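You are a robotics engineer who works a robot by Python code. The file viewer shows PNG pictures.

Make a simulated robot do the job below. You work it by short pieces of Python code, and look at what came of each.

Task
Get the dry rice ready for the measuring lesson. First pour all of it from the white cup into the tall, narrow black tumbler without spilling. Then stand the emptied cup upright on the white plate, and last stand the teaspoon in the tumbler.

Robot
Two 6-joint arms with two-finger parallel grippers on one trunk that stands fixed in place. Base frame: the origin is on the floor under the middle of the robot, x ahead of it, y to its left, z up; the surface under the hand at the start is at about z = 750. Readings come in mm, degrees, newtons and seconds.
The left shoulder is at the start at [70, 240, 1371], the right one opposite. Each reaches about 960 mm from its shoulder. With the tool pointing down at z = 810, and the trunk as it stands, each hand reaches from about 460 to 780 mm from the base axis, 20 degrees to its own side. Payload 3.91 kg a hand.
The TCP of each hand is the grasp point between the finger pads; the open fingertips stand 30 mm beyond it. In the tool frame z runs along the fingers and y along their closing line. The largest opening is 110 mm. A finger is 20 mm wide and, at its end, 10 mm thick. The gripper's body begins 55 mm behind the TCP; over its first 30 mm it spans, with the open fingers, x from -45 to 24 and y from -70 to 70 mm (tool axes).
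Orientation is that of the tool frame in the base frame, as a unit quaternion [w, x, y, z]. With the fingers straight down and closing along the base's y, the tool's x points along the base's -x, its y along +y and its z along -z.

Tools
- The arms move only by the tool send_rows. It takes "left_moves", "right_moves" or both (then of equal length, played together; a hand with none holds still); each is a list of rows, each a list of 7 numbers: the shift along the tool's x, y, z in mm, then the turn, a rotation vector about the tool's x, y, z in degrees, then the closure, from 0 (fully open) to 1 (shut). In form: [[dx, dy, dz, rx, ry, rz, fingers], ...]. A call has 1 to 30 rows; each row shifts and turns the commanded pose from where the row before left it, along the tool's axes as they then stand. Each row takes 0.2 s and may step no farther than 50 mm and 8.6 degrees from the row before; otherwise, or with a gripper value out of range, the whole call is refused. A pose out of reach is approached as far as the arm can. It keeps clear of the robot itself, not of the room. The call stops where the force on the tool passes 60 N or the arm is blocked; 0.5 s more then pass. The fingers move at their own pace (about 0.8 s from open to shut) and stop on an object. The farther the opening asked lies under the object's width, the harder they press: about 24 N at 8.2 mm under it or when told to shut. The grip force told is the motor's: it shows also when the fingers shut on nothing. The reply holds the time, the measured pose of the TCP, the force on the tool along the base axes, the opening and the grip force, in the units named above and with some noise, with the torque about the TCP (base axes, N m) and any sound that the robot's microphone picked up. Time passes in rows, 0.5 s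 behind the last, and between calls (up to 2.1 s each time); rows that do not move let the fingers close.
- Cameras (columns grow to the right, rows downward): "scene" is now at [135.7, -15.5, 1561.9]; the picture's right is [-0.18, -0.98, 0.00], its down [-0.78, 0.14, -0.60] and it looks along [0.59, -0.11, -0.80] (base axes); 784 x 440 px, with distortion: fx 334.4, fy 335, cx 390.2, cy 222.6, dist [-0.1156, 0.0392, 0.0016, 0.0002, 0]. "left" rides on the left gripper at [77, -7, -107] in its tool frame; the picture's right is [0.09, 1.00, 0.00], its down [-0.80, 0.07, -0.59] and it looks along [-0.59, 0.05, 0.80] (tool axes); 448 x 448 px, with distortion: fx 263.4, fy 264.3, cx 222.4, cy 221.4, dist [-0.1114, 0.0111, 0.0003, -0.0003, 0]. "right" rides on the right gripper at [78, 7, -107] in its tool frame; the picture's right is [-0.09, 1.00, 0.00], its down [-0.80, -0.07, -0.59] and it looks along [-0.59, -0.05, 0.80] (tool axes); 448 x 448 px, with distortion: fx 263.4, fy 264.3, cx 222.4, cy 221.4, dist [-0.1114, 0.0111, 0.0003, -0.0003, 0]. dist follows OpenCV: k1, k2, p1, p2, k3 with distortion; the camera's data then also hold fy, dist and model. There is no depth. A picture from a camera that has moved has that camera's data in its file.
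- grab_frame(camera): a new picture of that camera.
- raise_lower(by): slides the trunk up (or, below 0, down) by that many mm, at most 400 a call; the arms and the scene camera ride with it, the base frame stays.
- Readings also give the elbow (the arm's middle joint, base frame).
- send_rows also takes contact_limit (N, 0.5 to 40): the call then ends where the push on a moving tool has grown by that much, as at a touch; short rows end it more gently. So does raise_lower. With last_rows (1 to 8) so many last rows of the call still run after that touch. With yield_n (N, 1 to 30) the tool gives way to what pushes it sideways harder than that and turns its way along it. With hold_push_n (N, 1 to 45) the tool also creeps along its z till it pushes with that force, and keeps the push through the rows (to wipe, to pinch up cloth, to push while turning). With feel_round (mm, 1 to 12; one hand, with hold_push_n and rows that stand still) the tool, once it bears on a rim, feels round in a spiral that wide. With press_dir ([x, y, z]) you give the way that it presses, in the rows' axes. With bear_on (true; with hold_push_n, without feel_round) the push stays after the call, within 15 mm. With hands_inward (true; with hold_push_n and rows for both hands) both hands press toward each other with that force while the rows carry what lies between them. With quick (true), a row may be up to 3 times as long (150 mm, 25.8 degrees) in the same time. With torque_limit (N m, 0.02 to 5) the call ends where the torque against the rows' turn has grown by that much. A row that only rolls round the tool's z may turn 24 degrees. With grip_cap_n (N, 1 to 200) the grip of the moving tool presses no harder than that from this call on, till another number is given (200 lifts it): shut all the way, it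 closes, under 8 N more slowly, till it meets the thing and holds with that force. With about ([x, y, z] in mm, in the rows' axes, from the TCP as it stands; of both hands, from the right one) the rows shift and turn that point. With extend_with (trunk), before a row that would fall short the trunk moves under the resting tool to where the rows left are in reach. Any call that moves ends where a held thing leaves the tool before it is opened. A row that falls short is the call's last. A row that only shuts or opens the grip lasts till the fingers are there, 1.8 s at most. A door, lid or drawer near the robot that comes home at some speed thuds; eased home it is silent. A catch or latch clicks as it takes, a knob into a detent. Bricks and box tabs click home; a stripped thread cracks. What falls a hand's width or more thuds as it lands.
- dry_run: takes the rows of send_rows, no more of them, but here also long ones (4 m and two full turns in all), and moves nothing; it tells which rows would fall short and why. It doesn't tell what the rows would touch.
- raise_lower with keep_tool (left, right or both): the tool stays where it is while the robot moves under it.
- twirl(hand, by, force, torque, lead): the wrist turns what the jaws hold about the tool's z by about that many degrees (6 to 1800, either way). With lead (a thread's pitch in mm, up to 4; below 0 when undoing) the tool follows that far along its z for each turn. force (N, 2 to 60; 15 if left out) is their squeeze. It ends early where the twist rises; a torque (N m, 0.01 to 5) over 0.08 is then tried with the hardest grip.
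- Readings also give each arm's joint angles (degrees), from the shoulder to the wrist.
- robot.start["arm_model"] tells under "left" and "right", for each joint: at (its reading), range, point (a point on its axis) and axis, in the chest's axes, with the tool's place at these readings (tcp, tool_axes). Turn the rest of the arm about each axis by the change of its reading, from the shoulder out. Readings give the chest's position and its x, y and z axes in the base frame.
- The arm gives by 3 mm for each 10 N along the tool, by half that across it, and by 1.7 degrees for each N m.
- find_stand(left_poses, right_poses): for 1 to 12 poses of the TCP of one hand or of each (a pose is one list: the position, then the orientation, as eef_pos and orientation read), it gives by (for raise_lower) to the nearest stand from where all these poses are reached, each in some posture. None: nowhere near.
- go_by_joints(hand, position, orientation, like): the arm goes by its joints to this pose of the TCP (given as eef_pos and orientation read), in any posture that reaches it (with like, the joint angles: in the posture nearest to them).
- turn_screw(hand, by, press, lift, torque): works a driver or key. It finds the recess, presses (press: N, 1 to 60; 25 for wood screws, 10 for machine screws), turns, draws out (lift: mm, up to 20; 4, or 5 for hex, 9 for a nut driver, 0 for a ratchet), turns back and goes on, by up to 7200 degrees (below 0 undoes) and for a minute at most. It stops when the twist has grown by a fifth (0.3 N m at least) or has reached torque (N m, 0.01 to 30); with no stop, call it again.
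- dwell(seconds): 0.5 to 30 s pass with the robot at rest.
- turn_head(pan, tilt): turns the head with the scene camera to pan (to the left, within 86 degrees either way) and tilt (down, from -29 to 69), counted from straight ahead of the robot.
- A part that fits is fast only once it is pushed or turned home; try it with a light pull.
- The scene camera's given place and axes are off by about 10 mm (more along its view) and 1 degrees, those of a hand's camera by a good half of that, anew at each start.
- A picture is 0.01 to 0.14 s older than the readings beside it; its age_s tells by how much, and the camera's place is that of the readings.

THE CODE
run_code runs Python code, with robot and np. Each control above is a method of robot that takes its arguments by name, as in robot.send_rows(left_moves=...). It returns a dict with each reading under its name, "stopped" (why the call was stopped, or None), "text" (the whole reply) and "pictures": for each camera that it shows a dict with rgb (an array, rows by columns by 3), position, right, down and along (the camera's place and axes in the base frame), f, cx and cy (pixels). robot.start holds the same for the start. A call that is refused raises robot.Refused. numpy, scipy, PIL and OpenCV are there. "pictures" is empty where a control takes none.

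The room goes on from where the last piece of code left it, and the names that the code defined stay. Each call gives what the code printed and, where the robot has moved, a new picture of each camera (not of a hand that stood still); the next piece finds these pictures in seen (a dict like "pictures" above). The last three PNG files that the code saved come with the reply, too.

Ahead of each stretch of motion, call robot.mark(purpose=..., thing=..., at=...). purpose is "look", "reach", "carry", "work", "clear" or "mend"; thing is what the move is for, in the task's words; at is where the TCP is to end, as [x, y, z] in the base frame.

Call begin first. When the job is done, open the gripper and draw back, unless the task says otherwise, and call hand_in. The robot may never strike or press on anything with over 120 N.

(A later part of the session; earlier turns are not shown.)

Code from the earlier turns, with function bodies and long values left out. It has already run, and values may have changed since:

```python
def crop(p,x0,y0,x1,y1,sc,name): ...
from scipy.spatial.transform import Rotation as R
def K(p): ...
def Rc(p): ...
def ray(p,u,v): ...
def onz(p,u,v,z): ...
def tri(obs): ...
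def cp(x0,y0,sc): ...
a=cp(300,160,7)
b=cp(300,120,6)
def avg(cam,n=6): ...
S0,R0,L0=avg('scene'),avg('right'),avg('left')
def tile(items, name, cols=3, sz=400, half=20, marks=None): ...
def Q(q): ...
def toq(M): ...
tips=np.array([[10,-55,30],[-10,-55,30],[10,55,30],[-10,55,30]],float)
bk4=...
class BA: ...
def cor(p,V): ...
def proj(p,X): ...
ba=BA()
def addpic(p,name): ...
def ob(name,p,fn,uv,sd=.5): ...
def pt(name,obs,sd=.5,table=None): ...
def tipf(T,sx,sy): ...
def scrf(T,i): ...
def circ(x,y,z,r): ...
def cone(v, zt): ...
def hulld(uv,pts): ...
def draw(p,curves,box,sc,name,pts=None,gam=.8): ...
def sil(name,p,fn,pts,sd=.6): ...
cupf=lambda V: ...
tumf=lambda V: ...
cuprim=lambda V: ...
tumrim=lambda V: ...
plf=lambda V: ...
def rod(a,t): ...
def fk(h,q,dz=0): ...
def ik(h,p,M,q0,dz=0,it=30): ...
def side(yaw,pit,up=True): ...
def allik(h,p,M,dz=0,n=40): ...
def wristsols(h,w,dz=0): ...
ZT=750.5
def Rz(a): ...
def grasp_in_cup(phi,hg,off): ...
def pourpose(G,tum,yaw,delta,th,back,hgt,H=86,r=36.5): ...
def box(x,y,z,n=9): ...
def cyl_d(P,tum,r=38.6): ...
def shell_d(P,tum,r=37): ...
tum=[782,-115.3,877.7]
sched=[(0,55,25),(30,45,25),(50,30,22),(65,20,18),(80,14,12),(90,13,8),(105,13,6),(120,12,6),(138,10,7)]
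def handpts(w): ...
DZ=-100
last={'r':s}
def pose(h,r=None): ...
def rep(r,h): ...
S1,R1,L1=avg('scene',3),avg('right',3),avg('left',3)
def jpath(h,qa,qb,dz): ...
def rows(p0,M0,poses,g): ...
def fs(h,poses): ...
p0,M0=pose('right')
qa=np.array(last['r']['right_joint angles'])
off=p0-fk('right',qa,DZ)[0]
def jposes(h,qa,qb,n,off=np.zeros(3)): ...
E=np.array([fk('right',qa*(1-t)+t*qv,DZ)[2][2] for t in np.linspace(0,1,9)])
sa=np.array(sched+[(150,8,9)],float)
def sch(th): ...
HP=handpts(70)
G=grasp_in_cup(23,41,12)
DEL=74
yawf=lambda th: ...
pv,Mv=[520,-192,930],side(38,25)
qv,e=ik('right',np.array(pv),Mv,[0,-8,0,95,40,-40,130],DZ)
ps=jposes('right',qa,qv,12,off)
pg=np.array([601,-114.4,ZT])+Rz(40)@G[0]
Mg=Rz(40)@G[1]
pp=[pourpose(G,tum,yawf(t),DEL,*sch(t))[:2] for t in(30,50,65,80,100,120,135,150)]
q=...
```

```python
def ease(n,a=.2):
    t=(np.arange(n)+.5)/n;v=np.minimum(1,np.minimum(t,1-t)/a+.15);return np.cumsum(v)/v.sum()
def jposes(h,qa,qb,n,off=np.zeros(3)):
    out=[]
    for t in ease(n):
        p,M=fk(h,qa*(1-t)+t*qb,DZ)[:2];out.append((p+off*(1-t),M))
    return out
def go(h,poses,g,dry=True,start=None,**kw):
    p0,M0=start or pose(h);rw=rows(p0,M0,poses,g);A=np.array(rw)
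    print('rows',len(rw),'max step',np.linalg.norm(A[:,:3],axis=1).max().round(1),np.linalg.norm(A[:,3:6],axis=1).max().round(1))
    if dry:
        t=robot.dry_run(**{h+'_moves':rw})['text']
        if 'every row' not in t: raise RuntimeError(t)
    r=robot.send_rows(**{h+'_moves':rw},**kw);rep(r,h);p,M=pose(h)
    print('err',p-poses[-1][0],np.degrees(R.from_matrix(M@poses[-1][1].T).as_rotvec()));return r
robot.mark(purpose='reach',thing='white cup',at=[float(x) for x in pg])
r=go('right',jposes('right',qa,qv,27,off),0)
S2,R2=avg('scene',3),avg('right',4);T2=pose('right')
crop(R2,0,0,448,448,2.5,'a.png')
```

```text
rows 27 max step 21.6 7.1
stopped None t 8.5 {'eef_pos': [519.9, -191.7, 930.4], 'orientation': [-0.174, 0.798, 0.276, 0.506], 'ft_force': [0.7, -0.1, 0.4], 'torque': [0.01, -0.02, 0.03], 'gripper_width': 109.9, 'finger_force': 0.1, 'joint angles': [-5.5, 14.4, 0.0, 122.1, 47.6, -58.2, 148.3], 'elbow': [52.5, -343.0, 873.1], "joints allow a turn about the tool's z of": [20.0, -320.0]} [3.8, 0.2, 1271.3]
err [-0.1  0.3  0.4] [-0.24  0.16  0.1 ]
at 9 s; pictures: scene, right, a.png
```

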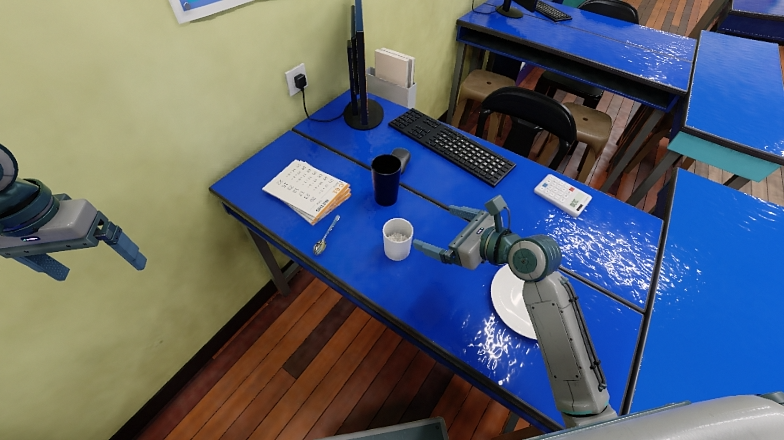

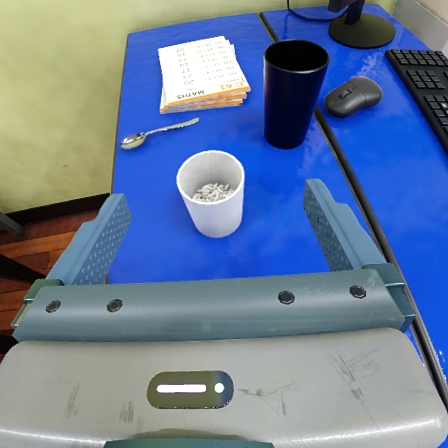

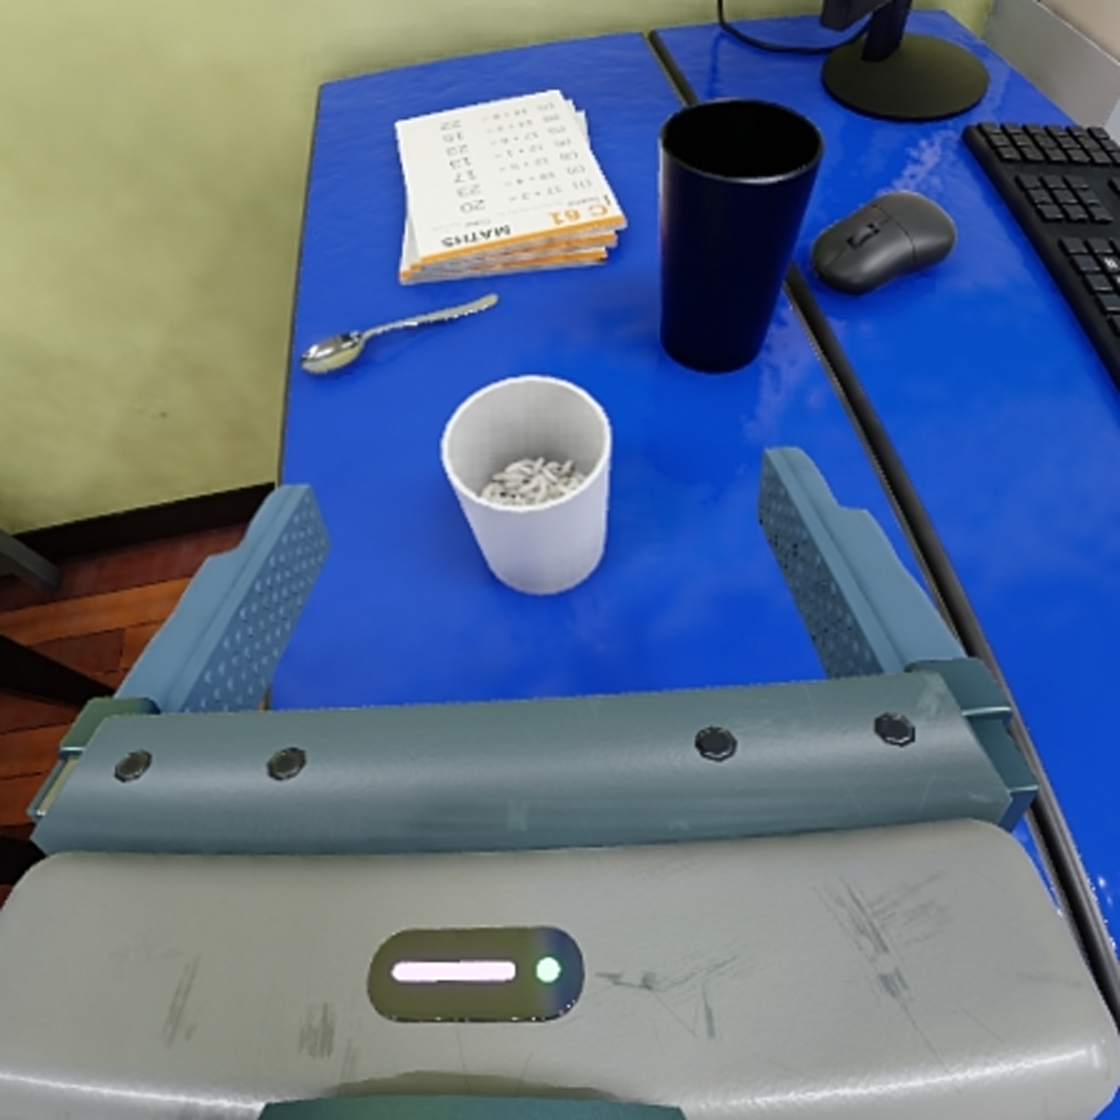

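```python
V=ba.v
draw(R2,[proj(cor(R2,V),cupf(V))],(165,140,255,245),10,'a.png',gam=1)
draw(R2,[proj(cor(R2,V),tumf(V))],(250,30,340,155),9,'b.png',gam=.6)
draw(R2,[proj(cor(R2,V),[V[k] for k in('bk1','bk2','bk3','bk4','sp_end','sp_tip','sp_neck')])],(110,20,260,160),8,'c.png',gam=1)
```

```text
at 9 s; pictures: a.png, b.png, c.png
```

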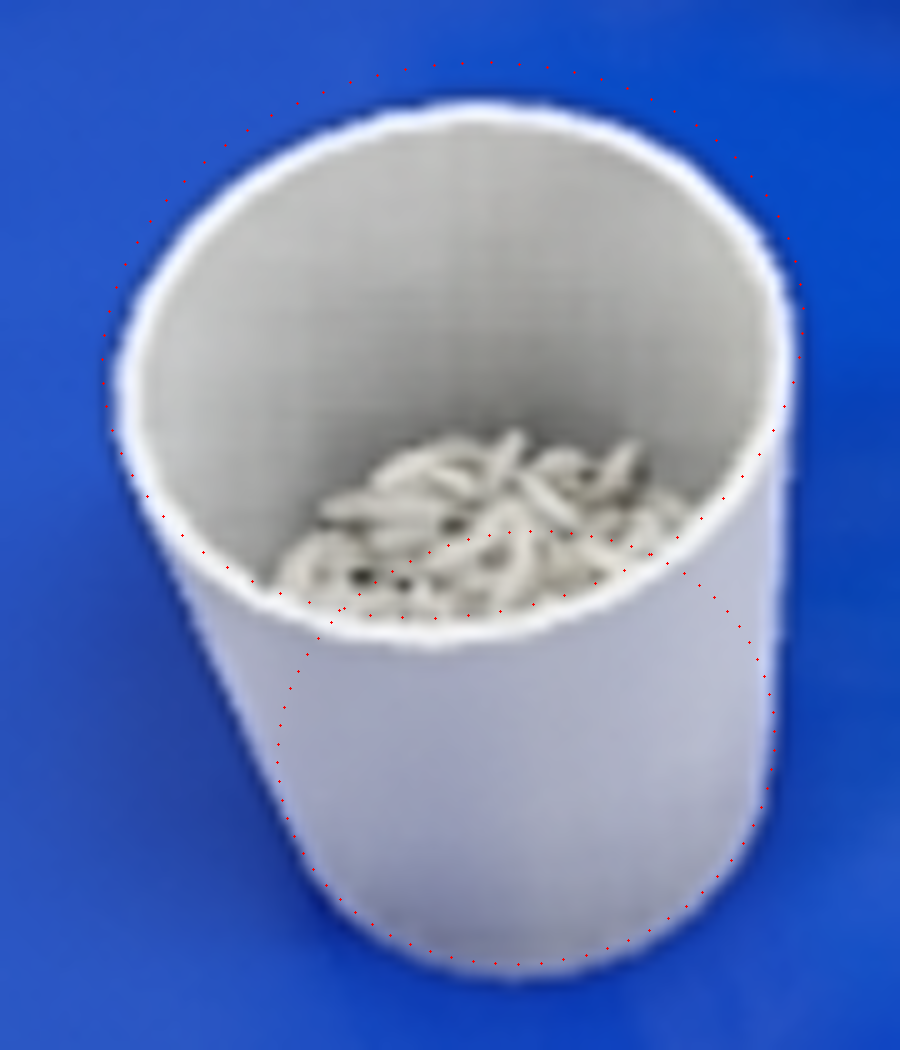

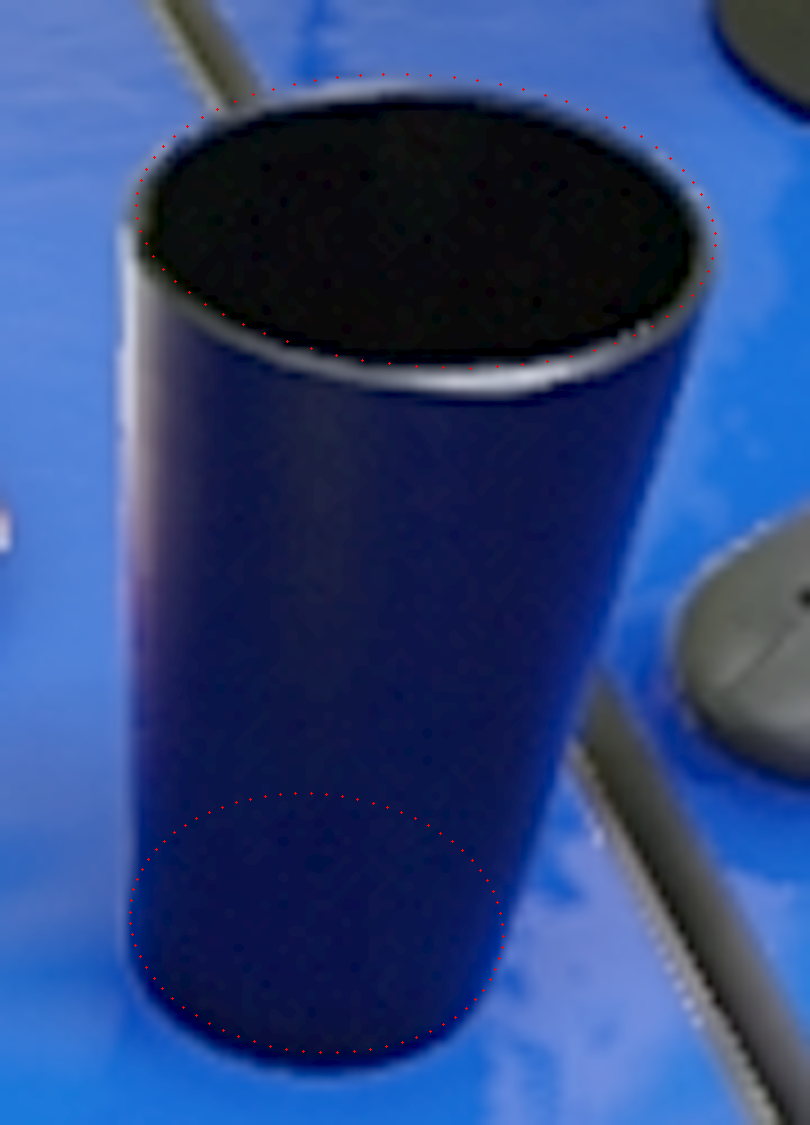

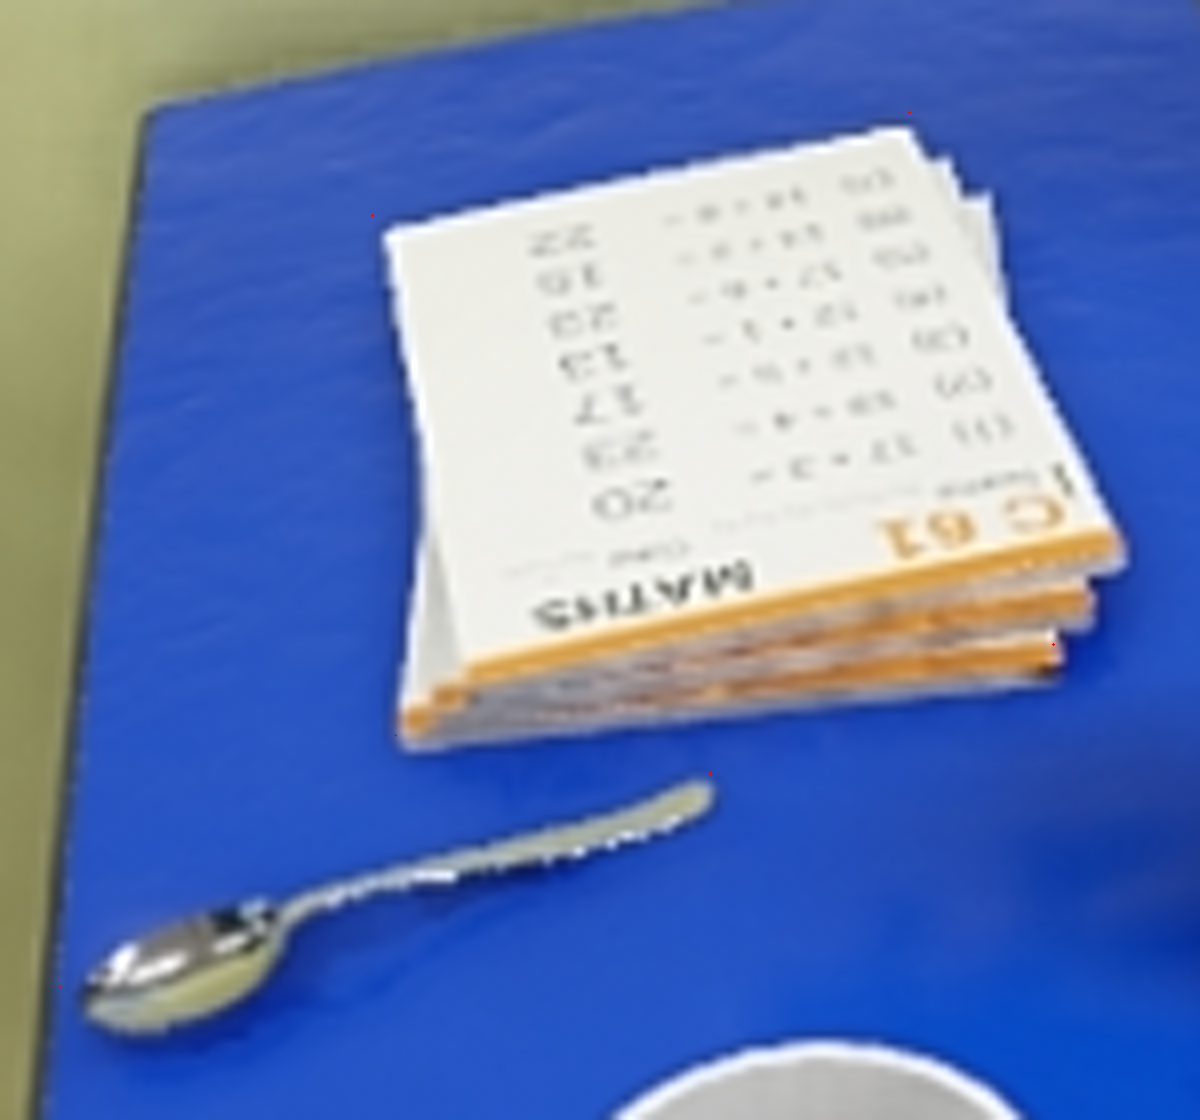

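```python
addpic(R2,'R2')
ba.var('bloom',[0.2],sd=[.3])
def silw(name,p,fn,pts,sd=.5):
    pts=np.array(pts,float);ba.res[name+'@'+p['name']]=lambda V:(hulld(proj(cor(p,V),fn(V)),pts)-V['bloom'])/sd
silw('cuprim',S0,cuprim,[a(*x) for x in [(675,566),(610,588),(577,650),(600,708),(675,738),(750,708),(778,650),(745,589)]],.5)
silw('cuprim',R0,cuprim,[b(*x) for x in [(375,233),(435,257),(459,312),(420,395),(320,440),(262,417),(239,362),(285,274)]],.5)
a2=cp(165,140,10);b2=cp(250,30,9);c2=cp(110,20,8)
silw('cuprim',R2,cuprim,[a2(*x) for x in [(490,100),(330,132),(190,222),(113,385),(165,540),(290,622),(430,648),(600,610),(730,515),(797,345),(755,222),(640,130)]],.5)
sil('cupsil',R2,cupf,[a2(*x) for x in [(205,640),(265,772),(310,870),(400,950),(520,982),(650,950),(745,860),(777,720),(786,560)]],.6)
sil('tumrim',R2,tumrim,[b2(*x) for x in [(400,82),(240,108),(150,165),(127,225),(190,320),(320,372),(480,393),(620,362),(714,260),(670,165),(550,103)]],.6)
sil('tumsil',R2,tumf,[b2(*x) for x in [(119,400),(122,650),(125,900),(170,1025),(320,1078),(440,1045),(505,930),(565,750),(640,520)]],.7)
for n,xy,sd in[('bk1',(382,232),.5),('bk4',(908,124),.5),('bk2',(400,752),.7),('bk3',(1064,660),1),('sp_end',(716,790),.7),('sp_tip',(80,1005),1.),('sp_neck',(280,918),1.)]: pt(n,[(R2,c2(*xy))],sd)
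pt('tc4',[(S0,bk4(1052,745)),(R2,c2(155,110))],.7,0)
ba.solve()
V=ba.v
tp=T2[0]+(tips/[10,55,30]*V['tip'])@T2[1].T
draw(S2,[proj(cor(S2,V),tp)]+[proj(cor(S2,V),f(V))[::2] for f in(cupf,tumf)],(360,145,520,280),8,'a.png')
draw(R1,[proj(cor(R1,V),f(V)) for f in(cupf,plf)],(110,0,448,260),4,'b.png')
```

```text
cam_scene [ -4.38 -13.56   1.16   0.24   0.07  -0.93] +- [1.75 1.38 0.96 0.13 0.14 0.09]
cam_left [-6.19  1.05 -0.95 -0.14  0.16 -0.36] +- [0.45 0.76 1.03 0.14 0.11 0.1 ]
cam_right [ 5.33 -3.08 -5.06  0.45  0.15 -0.1 ] +- [0.44 0.69 1.03 0.1  0.08 0.09]
j_S0 [ 0.02  0.01  0.01  0.    0.   -0.01] +- [0.4  0.4  0.4  0.08 0.08 0.08]
j_R0 [ 0.17 -0.06 -0.03  0.01  0.02  0.  ] +- [0.41 0.38 0.39 0.08 0.08 0.07]
j_L0 [ 0.01 -0.04  0.01 -0.    0.   -0.01] +- [0.4  0.4  0.4  0.08 0.08 0.08]
zt [748.35] +- [1.51]
tip [ 9.61 55.58 31.56] +- [0.15 0.28 0.86]
scr [ 23.09  25.17  45.9  -61.97] +- [0.52 0.22 0.4  1.  ]
led [ 24.62   6.53 -86.02] +- [0.65 0.11 0.99]
kb1 [ 771.62 -441.02  752.98] +- [5.67 2.48 7.28]
kb2 [ 850.48 -545.95  756.01] +- [8.28 4.47 9.17]
tc1 [ 333.37 -672.93  748.4 ] +- [1.23 1.62 1.66]
tc2 [ 321.74 -659.87  748.33] +- [1.18 1.59 1.65]
tc3 [ 571.21 -909.58  748.36] +- [1.85 2.79 1.66]
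bk1 [858.78 238.71 766.32] +- [1.86 1.22 1.84]
bk2 [712.8   97.61 748.02] +- [2.38 2.39 3.05]
bk3 [804.9  -18.81 754.76] +- [2.7  1.57 2.78]
bk4 [972.29 141.91 765.78] +- [4.2  2.77 3.07]
sp_end [736.52  24.84 750.02] +- [1.67 1.12 1.99]
sp_tip [612.52  90.48 760.68] +- [1.63 1.54 2.26]
sp_neck [652.38  68.27 762.17] +- [1.71 1.49 2.27]
cup [ 600.66 -114.46   85.     32.83   35.82] +- [0.88 0.48 0.94 0.35 0.35]
tum [ 780.25 -115.04  129.03   32.51   39.43] +- [1.29 0.56 0.92 0.51 0.3 ]
plate [ 407.52 -400.2    21.53   99.84] +- [0.85 0.69 1.86 0.4 ]
j_R2 [ 0.11 -0.05  0.2   0.   -0.01 -0.  ] +- [0.4  0.38 0.42 0.08 0.08 0.07]
bloom [0.33] +- [0.2]
tc4 [912.72 405.01 748.24] +- [2.87 2.61 1.65]
RES pl@R0 [-0.17 -2.55  0.17  0.54  0.43 -2.5   0.55  0.77]
cost 35.42554814383013
at 9 s; pictures: a.png, b.png
```

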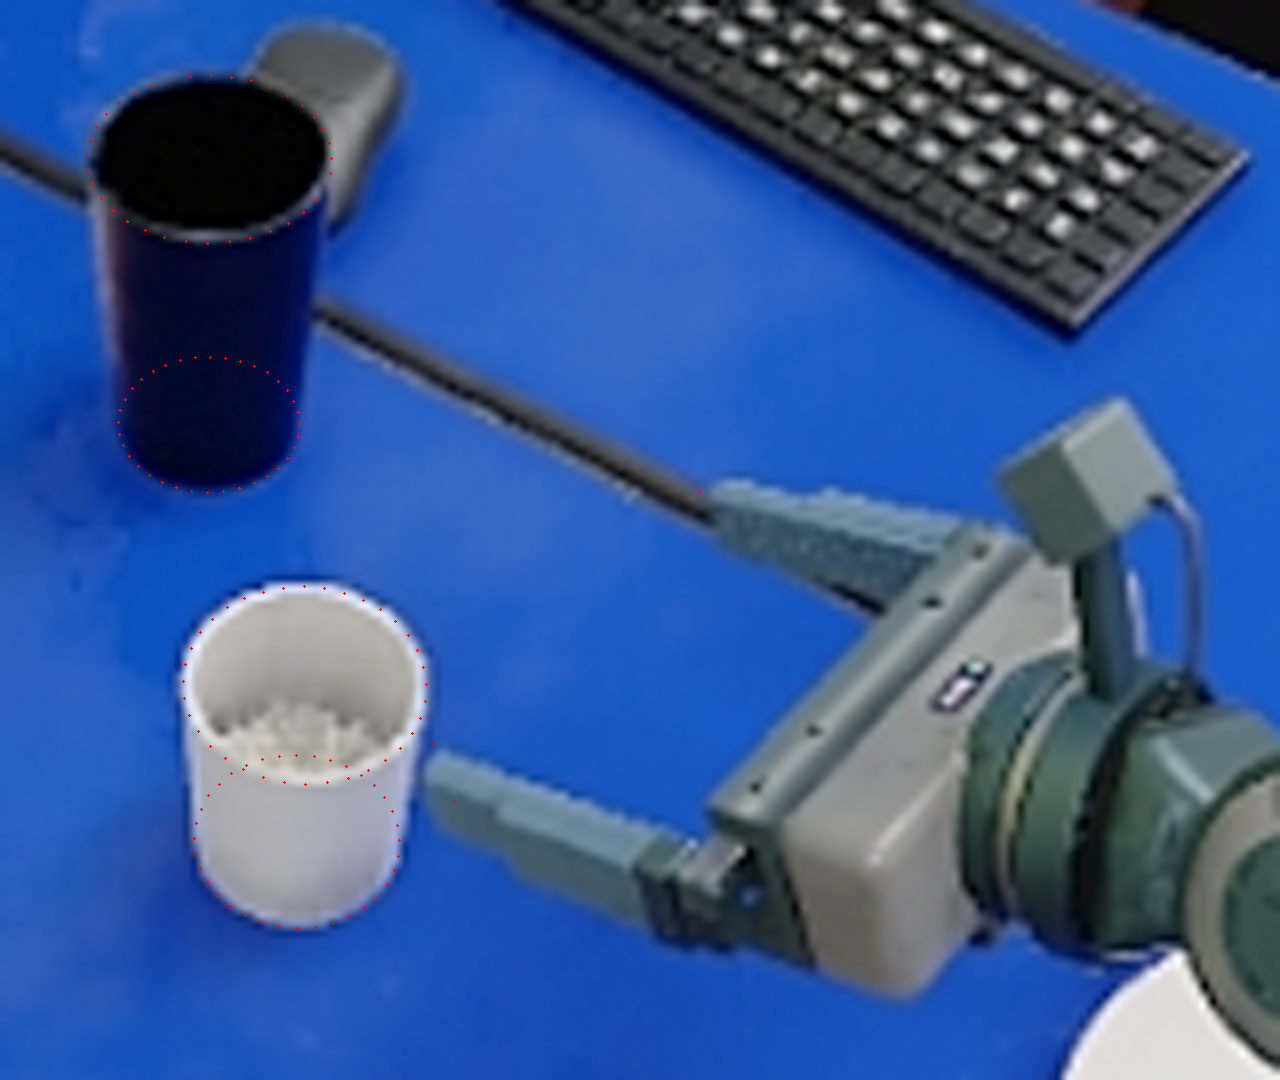

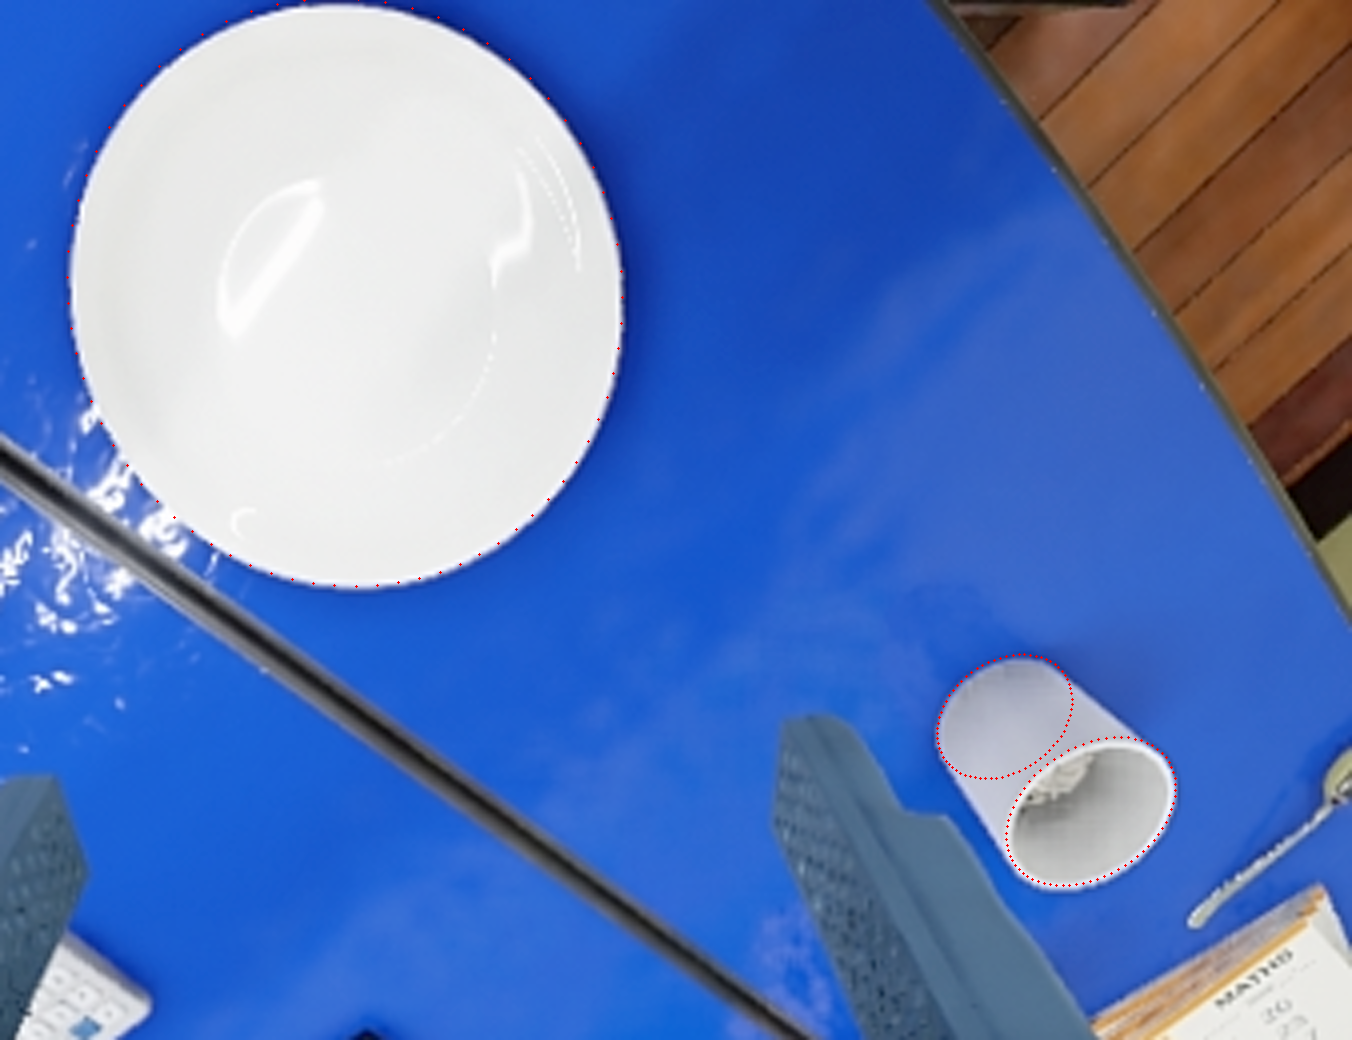

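```python
ZT=749.0;CUP=np.array([600.7,-114.4,ZT]);tum=[780.3,-115.0,877.6]
def bez(P,t):
    P=[np.array(p,float) for p in P]
    while len(P)>1: P=[P[i]*(1-t)+P[i+1]*t for i in range(len(P)-1)]
    return P[0]
def slerp(A,B,t): return A@R.from_rotvec(t*R.from_matrix(A.T@B).as_rotvec()).as_matrix()
def curve(P,A,B,n,a=.25,turn=(0,1)):
    tt=np.linspace(0,1,200);X=np.array([bez(P,t) for t in tt]);L_=np.r_[0,np.cumsum(np.linalg.norm(np.diff(X,axis=0),axis=1))]
    return [(bez(P,np.interp(e*L_[-1],L_,tt)),slerp(A,B,np.interp(e,turn,[0,1]))) for e in ease(n,a)]
GY=41;pg=CUP+Rz(GY)@G[0];Mg=Rz(GY)@G[1]
p0,M0=pose('right')
ps=curve([p0,pg-75*Mg[:,2],pg],M0,Mg,13,turn=(0,.7))
HO=handpts(110)
print(np.min([[cyl_d(p+v@M.T,CUP+[0,0,85],36) for v in HO.values()] for p,M in ps],0))
robot.mark(purpose='reach',thing='white cup',at=[float(x) for x in pg])
r=go('right',ps,0)
R3=avg('right',3);T3=pose('right')
draw(R3,[proj(cor(R3,V),cupf(V))],(0,0,448,448),2.5,'a.png',gam=1)
```

```text
[17.03 18.95 59.04]
rows 13 max step 16.4 0.5
stopped None t 11.6 {'eef_pos': [594.1, -121.2, 794.4], 'orientation': [-0.193, 0.78, 0.293, 0.518], 'ft_force': [-0.1, 0.1, -0.1], 'torque': [0.03, 0.02, 0.02], 'gripper_width': 109.9, 'finger_force': 0.0, 'joint angles': [1.1, -0.4, 0.0, 93.5, 53.4, -48.4, 119.0], 'elbow': [98.2, -237.0, 862.6], "joints allow a turn about the tool's z of": [50.0, -290.0]} [4.1, 0.7, 1271.3]
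err [ 1.74  0.45 -0.29] [-0.03 -0.19  0.08]
at 12 s; pictures: scene, right, a.png
```

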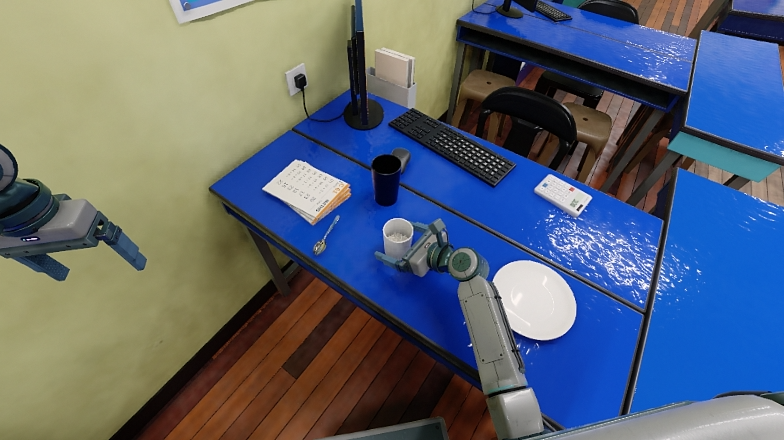

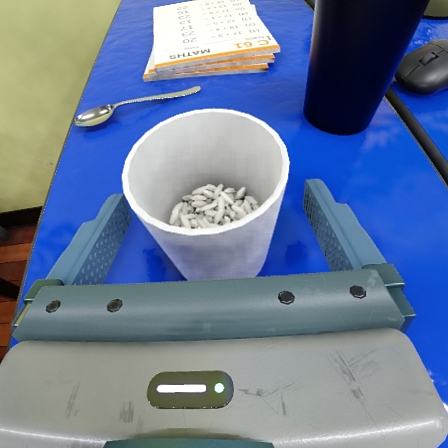

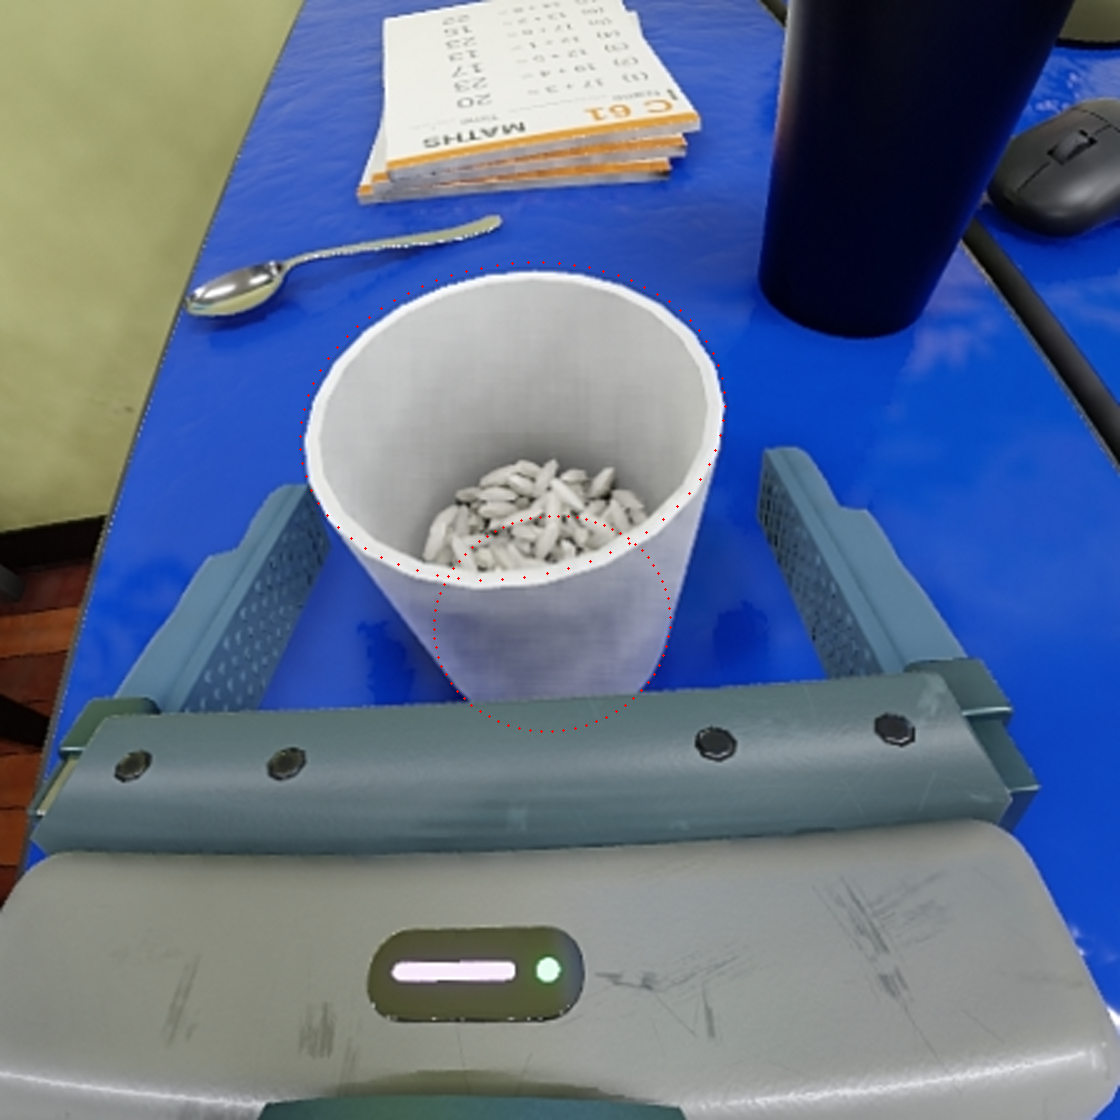

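```python
r=robot.send_rows(right_moves=[[0,0,0,0,0,0,1]],grip_cap_n=18);rep(r,'right')
R4=avg('right',3);T4=pose('right')
draw(R3,[proj(cor(R3,V),cupf(V))],(110,95,310,290),5,'a.png',gam=1)
draw(R4,[proj(cor(R4,V),cupf(V))],(110,95,310,290),5,'b.png',gam=1)
draw(R3,[proj(cor(R3,V),tumf(V)[:72]),proj(cor(R3,V),[V[k] for k in('bk1','bk2','bk3','sp_end','sp_tip','sp_neck')])],(60,0,430,145),4,'c.png',gam=.8)
```

```text
stopped None t 13.8 {'eef_pos': [593.6, -121.7, 794.6], 'orientation': [-0.193, 0.781, 0.292, 0.517], 'ft_force': [0.5, -0.3, 1.2], 'mean force': [0.23, 0.04, 0.14], 'torque': [0.02, 0.0, -0.01], 'gripper_width': 67.4, 'finger_force': 16.4, 'joint angles': [1.1, -0.4, 0.0, 93.5, 53.4, -48.5, 119.2], 'elbow': [98.2, -237.0, 862.6], "joints allow a turn about the tool's z of": [50.0, -290.0]} [4.0, 0.7, 1271.4]
at 14 s; pictures: scene, right, a.png, b.png, c.png
```

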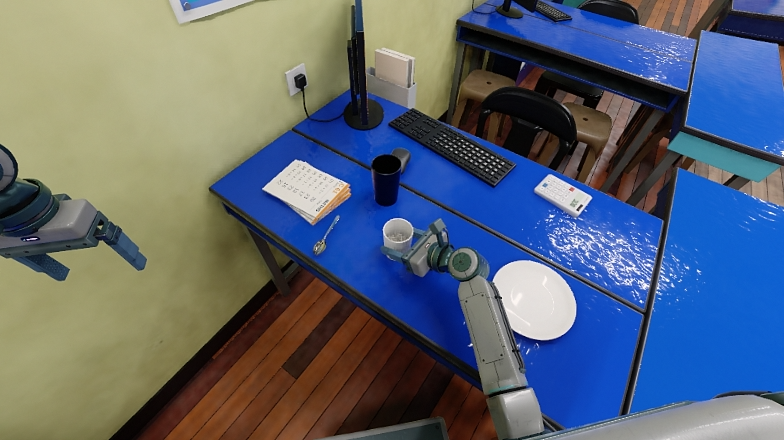

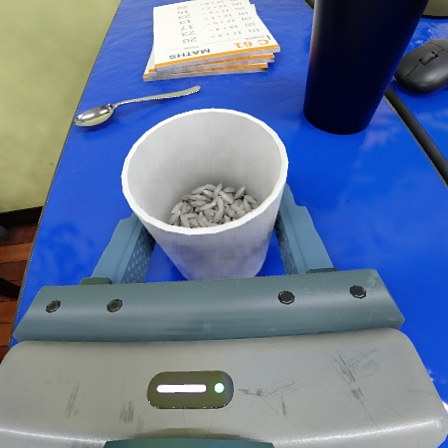

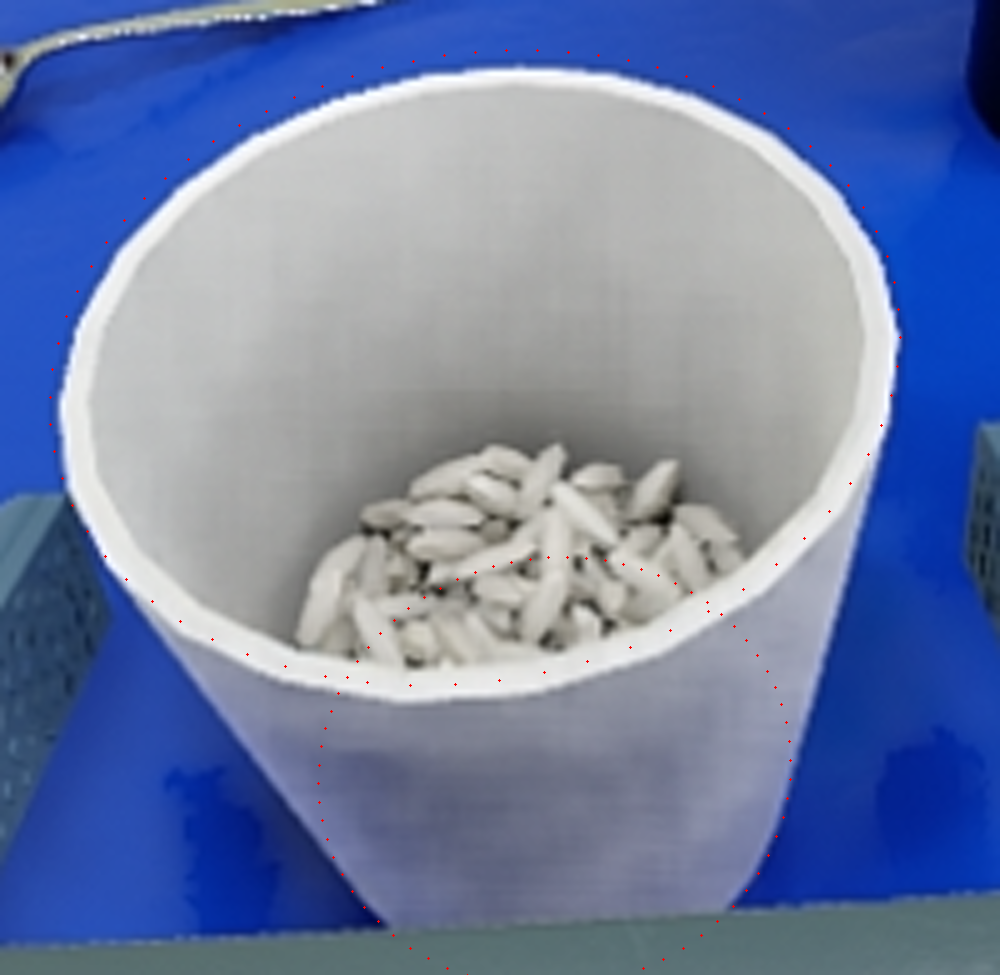

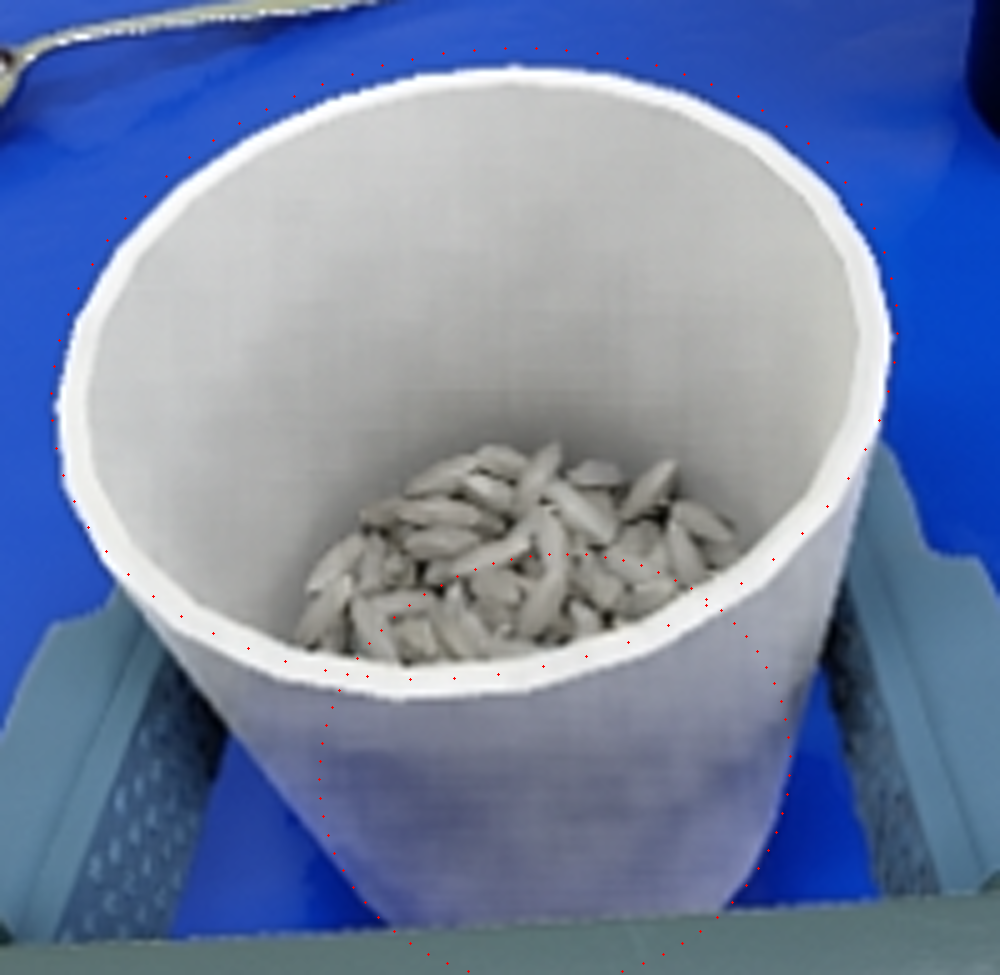

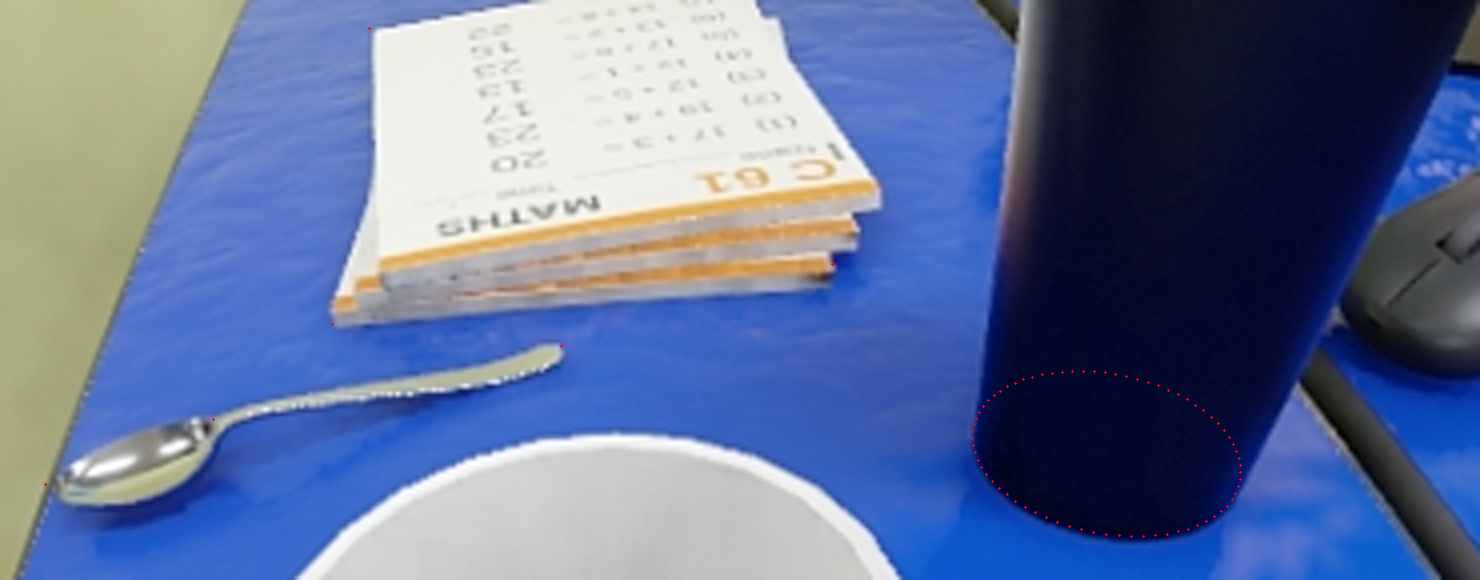

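```python
addpic(R3,'R3');a3=cp(110,95,5);c3=cp(60,0,4)
silw('cuprim',R3,cuprim,[a3(*x) for x in [(525,67),(330,100),(180,188),(85,310),(60,410),(110,570),(240,670),(410,702),(600,675),(760,595),(880,445),(897,340),(840,195),(700,93)]],.7)
sil('cupsil',R3,cupf,[a3(*x) for x in [(235,735),(310,832),(385,925),(730,905),(782,810),(825,650)]],.8)
sil('tumsil',R3,tumf,[c3(*x) for x in [(1017,40),(996,250),(976,420),(1010,503),(1130,541),(1225,512),(1290,400),(1440,100)]],.8)
for n,xy,sd in[('bk1',(371,30),.6),('bk2',(335,326),.7),('bk3',(834,268),1),('sp_end',(565,350),.7),('sp_tip',(50,485),1.2),('sp_neck',(216,424),1.2)]: pt(n,[(R3,c3(*xy))],sd)
ba.solve(False);V=ba.v
for k in('zt','cup','tum','plate','cam_right','cam_left','cam_scene','tip','sp_end','sp_tip','sp_neck','j_R3'): print(k,V[k],ba.sd[k])
```

```text
cost 48.349067615513384
zt [746.79] [1.27]
cup [ 601.36 -114.23   84.89   32.7    35.83] [0.75 0.47 0.77 0.27 0.27]
tum [ 781.37 -115.41  129.31   32.67   39.6 ] [1.15 0.53 0.72 0.42 0.28]
plate [ 407.86 -400.47   21.82   99.97] [0.81 0.68 1.81 0.39]
cam_right [ 5.59 -3.75 -4.74  0.36  0.12 -0.11] [0.46 0.62 0.99 0.09 0.07 0.09]
cam_left [-6.31  0.49 -0.49 -0.18  0.21 -0.37] [0.44 0.72 0.99 0.13 0.11 0.1 ]
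cam_scene [ -5.13 -12.68   1.62   0.28   0.11  -0.93] [1.71 1.31 0.91 0.13 0.14 0.09]
tip [ 9.62 55.62 32.31] [0.15 0.28 0.8 ]
sp_end [737.45  24.83 748.66] [1.42 1.09 1.57]
sp_tip [613.42  90.6  759.71] [1.26 1.53 1.72]
sp_neck [653.01  68.37 760.86] [1.36 1.49 1.75]
j_R3 [ 0.24  0.1   0.43 -0.02 -0.02 -0.06] [0.36 0.34 0.45 0.07 0.07 0.08]
at 14 s; pictures: none, as the robot has not moved
```

```python
from scipy.interpolate import CubicSpline,PchipInterpolator
from scipy.spatial.transform import RotationSpline
ZT=747.0;CUP=np.array([601.2,-114.2,ZT]);tum=[781.3,-115.4,876.4];CH_,CR=84.8,35.8
G=(Rz(GY).T@(T4[0]-CUP),Rz(GY).T@T4[1]);print(G)
cuppts=np.vstack([circ(0,0,z,32.7+3.1*z/CH_) for z in np.linspace(0,CH_,60)])
HP=handpts(68)
def cupfrom(p,M): C=M@G[1].T;return p-C@G[0],C
def clear(ps,tum_=None):
    t_=tum if tum_ is None else tum_;out=[]
    for p,M in ps:
        o,C=cupfrom(p,M);out.append([cyl_d(p+v@M.T,t_,39.7) for v in HP.values()]+[shell_d(o+cuppts@C.T,t_,38.1),np.degrees(np.arccos(np.clip(C[2,2],-1,1)))])
    return np.array(out)
sa=np.array([(0,62,26),(30,50,27),(50,30,25),(65,20,20),(80,15,14),(90,14,10),(105,14,6),(120,13,4),(138,11,4),(150,9,6)],float)
yawf=lambda th:np.interp(th,[20,50,70],[36,58,66])
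def PP(th,yaw=None,t_=None): return pourpose(G,tum if t_ is None else t_,yawf(th) if yaw is None else yaw,DEL,*sch(th),H=CH_,r=CR)[:2]
def spline(W,n,a=.2,w=3.):
    P=np.array([x[0] for x in W],float);Rs=R.from_matrix([x[1] for x in W])
    d=np.hypot(np.linalg.norm(np.diff(P,axis=0),axis=1),w*np.degrees((Rs[:-1].inv()*Rs[1:]).magnitude()));u=np.r_[0,np.cumsum(d)]/d.sum()
    f=CubicSpline(u,P,bc_type='natural');g=RotationSpline(u,Rs)
    return [(f(e),g(min(e,1)).as_matrix()) for e in ease(n,a)]
def joints(h,ps,q=None):
    q=np.array(last['r'][h+'_joint angles']) if q is None else q;o=[]
    for p,M in ps: q,e=ik(h,np.array(p),M,q,DZ);o.append(np.r_[q,e])
    return np.array(o)
p0,M0=pose('right')
W=[(p0,M0),(p0+[6,-6,30],M0),(np.array([690,-200,872]),M0),PP(28),PP(50),PP(70)]
ps=spline(W,26)
print(np.c_[[p for p,M in ps],clear(ps),joints('right',ps)].round())
```

```text
(array([-10.66,  -0.67,  47.6 ]), array([[ 0.39, -0.  ,  0.92],
       [ 0.  , -1.  , -0.  ],
       [ 0.92,  0.  , -0.39]]))
[[ 594. -122.  800.  152.   93.  174.  104.    0.    2.   -1.    0.   93.   53.  -49.  120.    0.]
 [ 596. -124.  809.  151.   92.  176.  102.    0.    2.   -0.    0.   94.   52.  -50.  121.    0.]
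 [ 599. -127.  822.  150.   90.  179.  100.    0.    3.   -0.    0.   96.   51.  -51.  123.    0.]
 [ 604. -133.  835.  148.   85.  181.   94.    0.    4.    1.    0.   97.   51.  -52.  125.    0.]
 [ 615. -143.  848.  146.   79.  181.   85.    1.    5.    3.    0.   97.   52.  -53.  127.    0.]
 [ 629. -156.  857.  145.   72.  179.   74.    1.    8.    5.    0.   95.   54.  -54.  128.    0.]
 [ 645. -170.  864.  143.   67.  176.   62.    1.   10.    6.    0.   93.   56.  -54.  128.    0.]
 [ 664. -184.  868.  140.   63.  174.   51.    1.   13.    8.    0.   90.   58.  -54.  128.    0.]
 [ 684. -197.  871.  134.   61.  169.   42.    0.   16.    9.    0.   87.   58.  -54.  127.    0.]
 [ 704. -207.  874.  126.   48.  162.   34.    1.   18.    9.    0.   84.   58.  -54.  126.    0.]
 [ 725. -214.  876.  114.   35.  152.   29.    4.   21.    9.    0.   80.   56.  -53.  124.    0.]
 [ 746. -219.  877.  101.   22.  141.   25.    7.   24.    9.    0.   77.   53.  -52.  123.    0.]
 [ 765. -221.  879.   85.   13.  131.   24.   11.   26.    8.    0.   74.   50.  -51.  120.    0.]
 [ 783. -221.  881.   71.   10.  121.   23.   15.   29.    7.    0.   71.   47.  -49.  118.    0.]
 [ 798. -219.  884.   58.   11.  112.   24.   20.   31.    6.    0.   69.   44.  -48.  114.    0.]
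 [ 811. -216.  887.   48.   13.  105.   24.   25.   33.    5.    0.   66.   43.  -47.  109.    0.]
 [ 820. -211.  890.   41.   15.   99.   23.   30.   34.    5.    0.   65.   42.  -47.  104.    0.]
 [ 826. -204.  895.   37.   14.   96.   21.   35.   35.    4.    0.   63.   43.  -47.   97.    0.]
 [ 829. -197.  899.   35.   12.   94.   18.   40.   36.    4.    0.   62.   44.  -48.   90.    0.]
 [ 830. -190.  904.   35.   10.   92.   16.   45.   37.    4.    0.   62.   45.  -49.   82.    0.]
 [ 830. -184.  908.   34.    8.   89.   14.   51.   37.    3.    0.   62.   46.  -49.   75.    0.]
 [ 829. -178.  912.   33.    7.   85.   12.   57.   36.    3.    0.   63.   46.  -48.   69.    0.]
 [ 828. -173.  915.   32.    6.   81.   11.   62.   36.    3.    0.   64.   46.  -47.   63.    0.]
 [ 827. -170.  917.   31.    6.   78.   11.   66.   35.    2.    0.   65.   46.  -46.   59.    0.]
 [ 826. -167.  918.   30.    6.   76.   11.   68.   35.    2.    0.   65.   47.  -46.   56.    0.]
 [ 826. -166.  919.   30.    6.   75.   11.   70.   35.    2.    0.   65.   47.  -46.   54.    0.]]
at 14 s; pictures: none, as the robot has not moved
```

```python
sa=np.array([(0,64,28),(30,52,29),(50,32,27),(65,22,23),(80,17,16),(90,15,11),(105,14,7),(120,13,4),(138,11,4),(150,9,6)],float)
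W=[(p0,M0),(p0+[6,-6,30],M0),(np.array([690,-203,874]),M0),PP(28),PP(50),PP(68)]
ps=spline(W,28);print(clear(ps).min(0))
robot.mark(purpose='carry',thing='white cup',at=[float(x) for x in ps[-1][0]])
r=go('right',ps,1)
S5,R5=avg('scene',3),avg('right',3);T5=pose('right')
def heldrim(T):
    o,C=cupfrom(*T);return o+circ(0,0,CH_,CR)@C.T
draw(R5,[proj(cor(R5,V),tumrim(V)),proj(cor(R5,V),heldrim(T5))],(0,0,448,448),2.5,'a.png',gam=.7)
draw(S5,[proj(cor(S5,V),tumf(V))[::2],proj(cor(S5,V),heldrim(T5))[::2]],(350,110,470,220),9,'b.png')
```

```text
[31.3   7.6  78.96 13.96  0.  ]
rows 28 max step 21.8 6.2
stopped None t 20.2 {'eef_pos': [826.5, -170.7, 920.0], 'orientation': [0.201, 0.494, 0.667, 0.52], 'ft_force': [0.7, -0.2, -1.8], 'torque': [0.02, 0.02, 0.01], 'gripper_width': 67.3, 'finger_force': 15.5, 'joint angles': [34.3, 2.5, 0.0, 67.1, 46.4, -46.7, 57.7], 'elbow': [318.2, -258.8, 945.8], "joints allow a turn about the tool's z of": [110.0, -230.0]} [4.1, 2.0, 1270.6]
err [-1.4  -1.79 -0.58] [ 0.13 -0.13 -0.06]
at 20 s; pictures: scene, right, a.png, b.png
```

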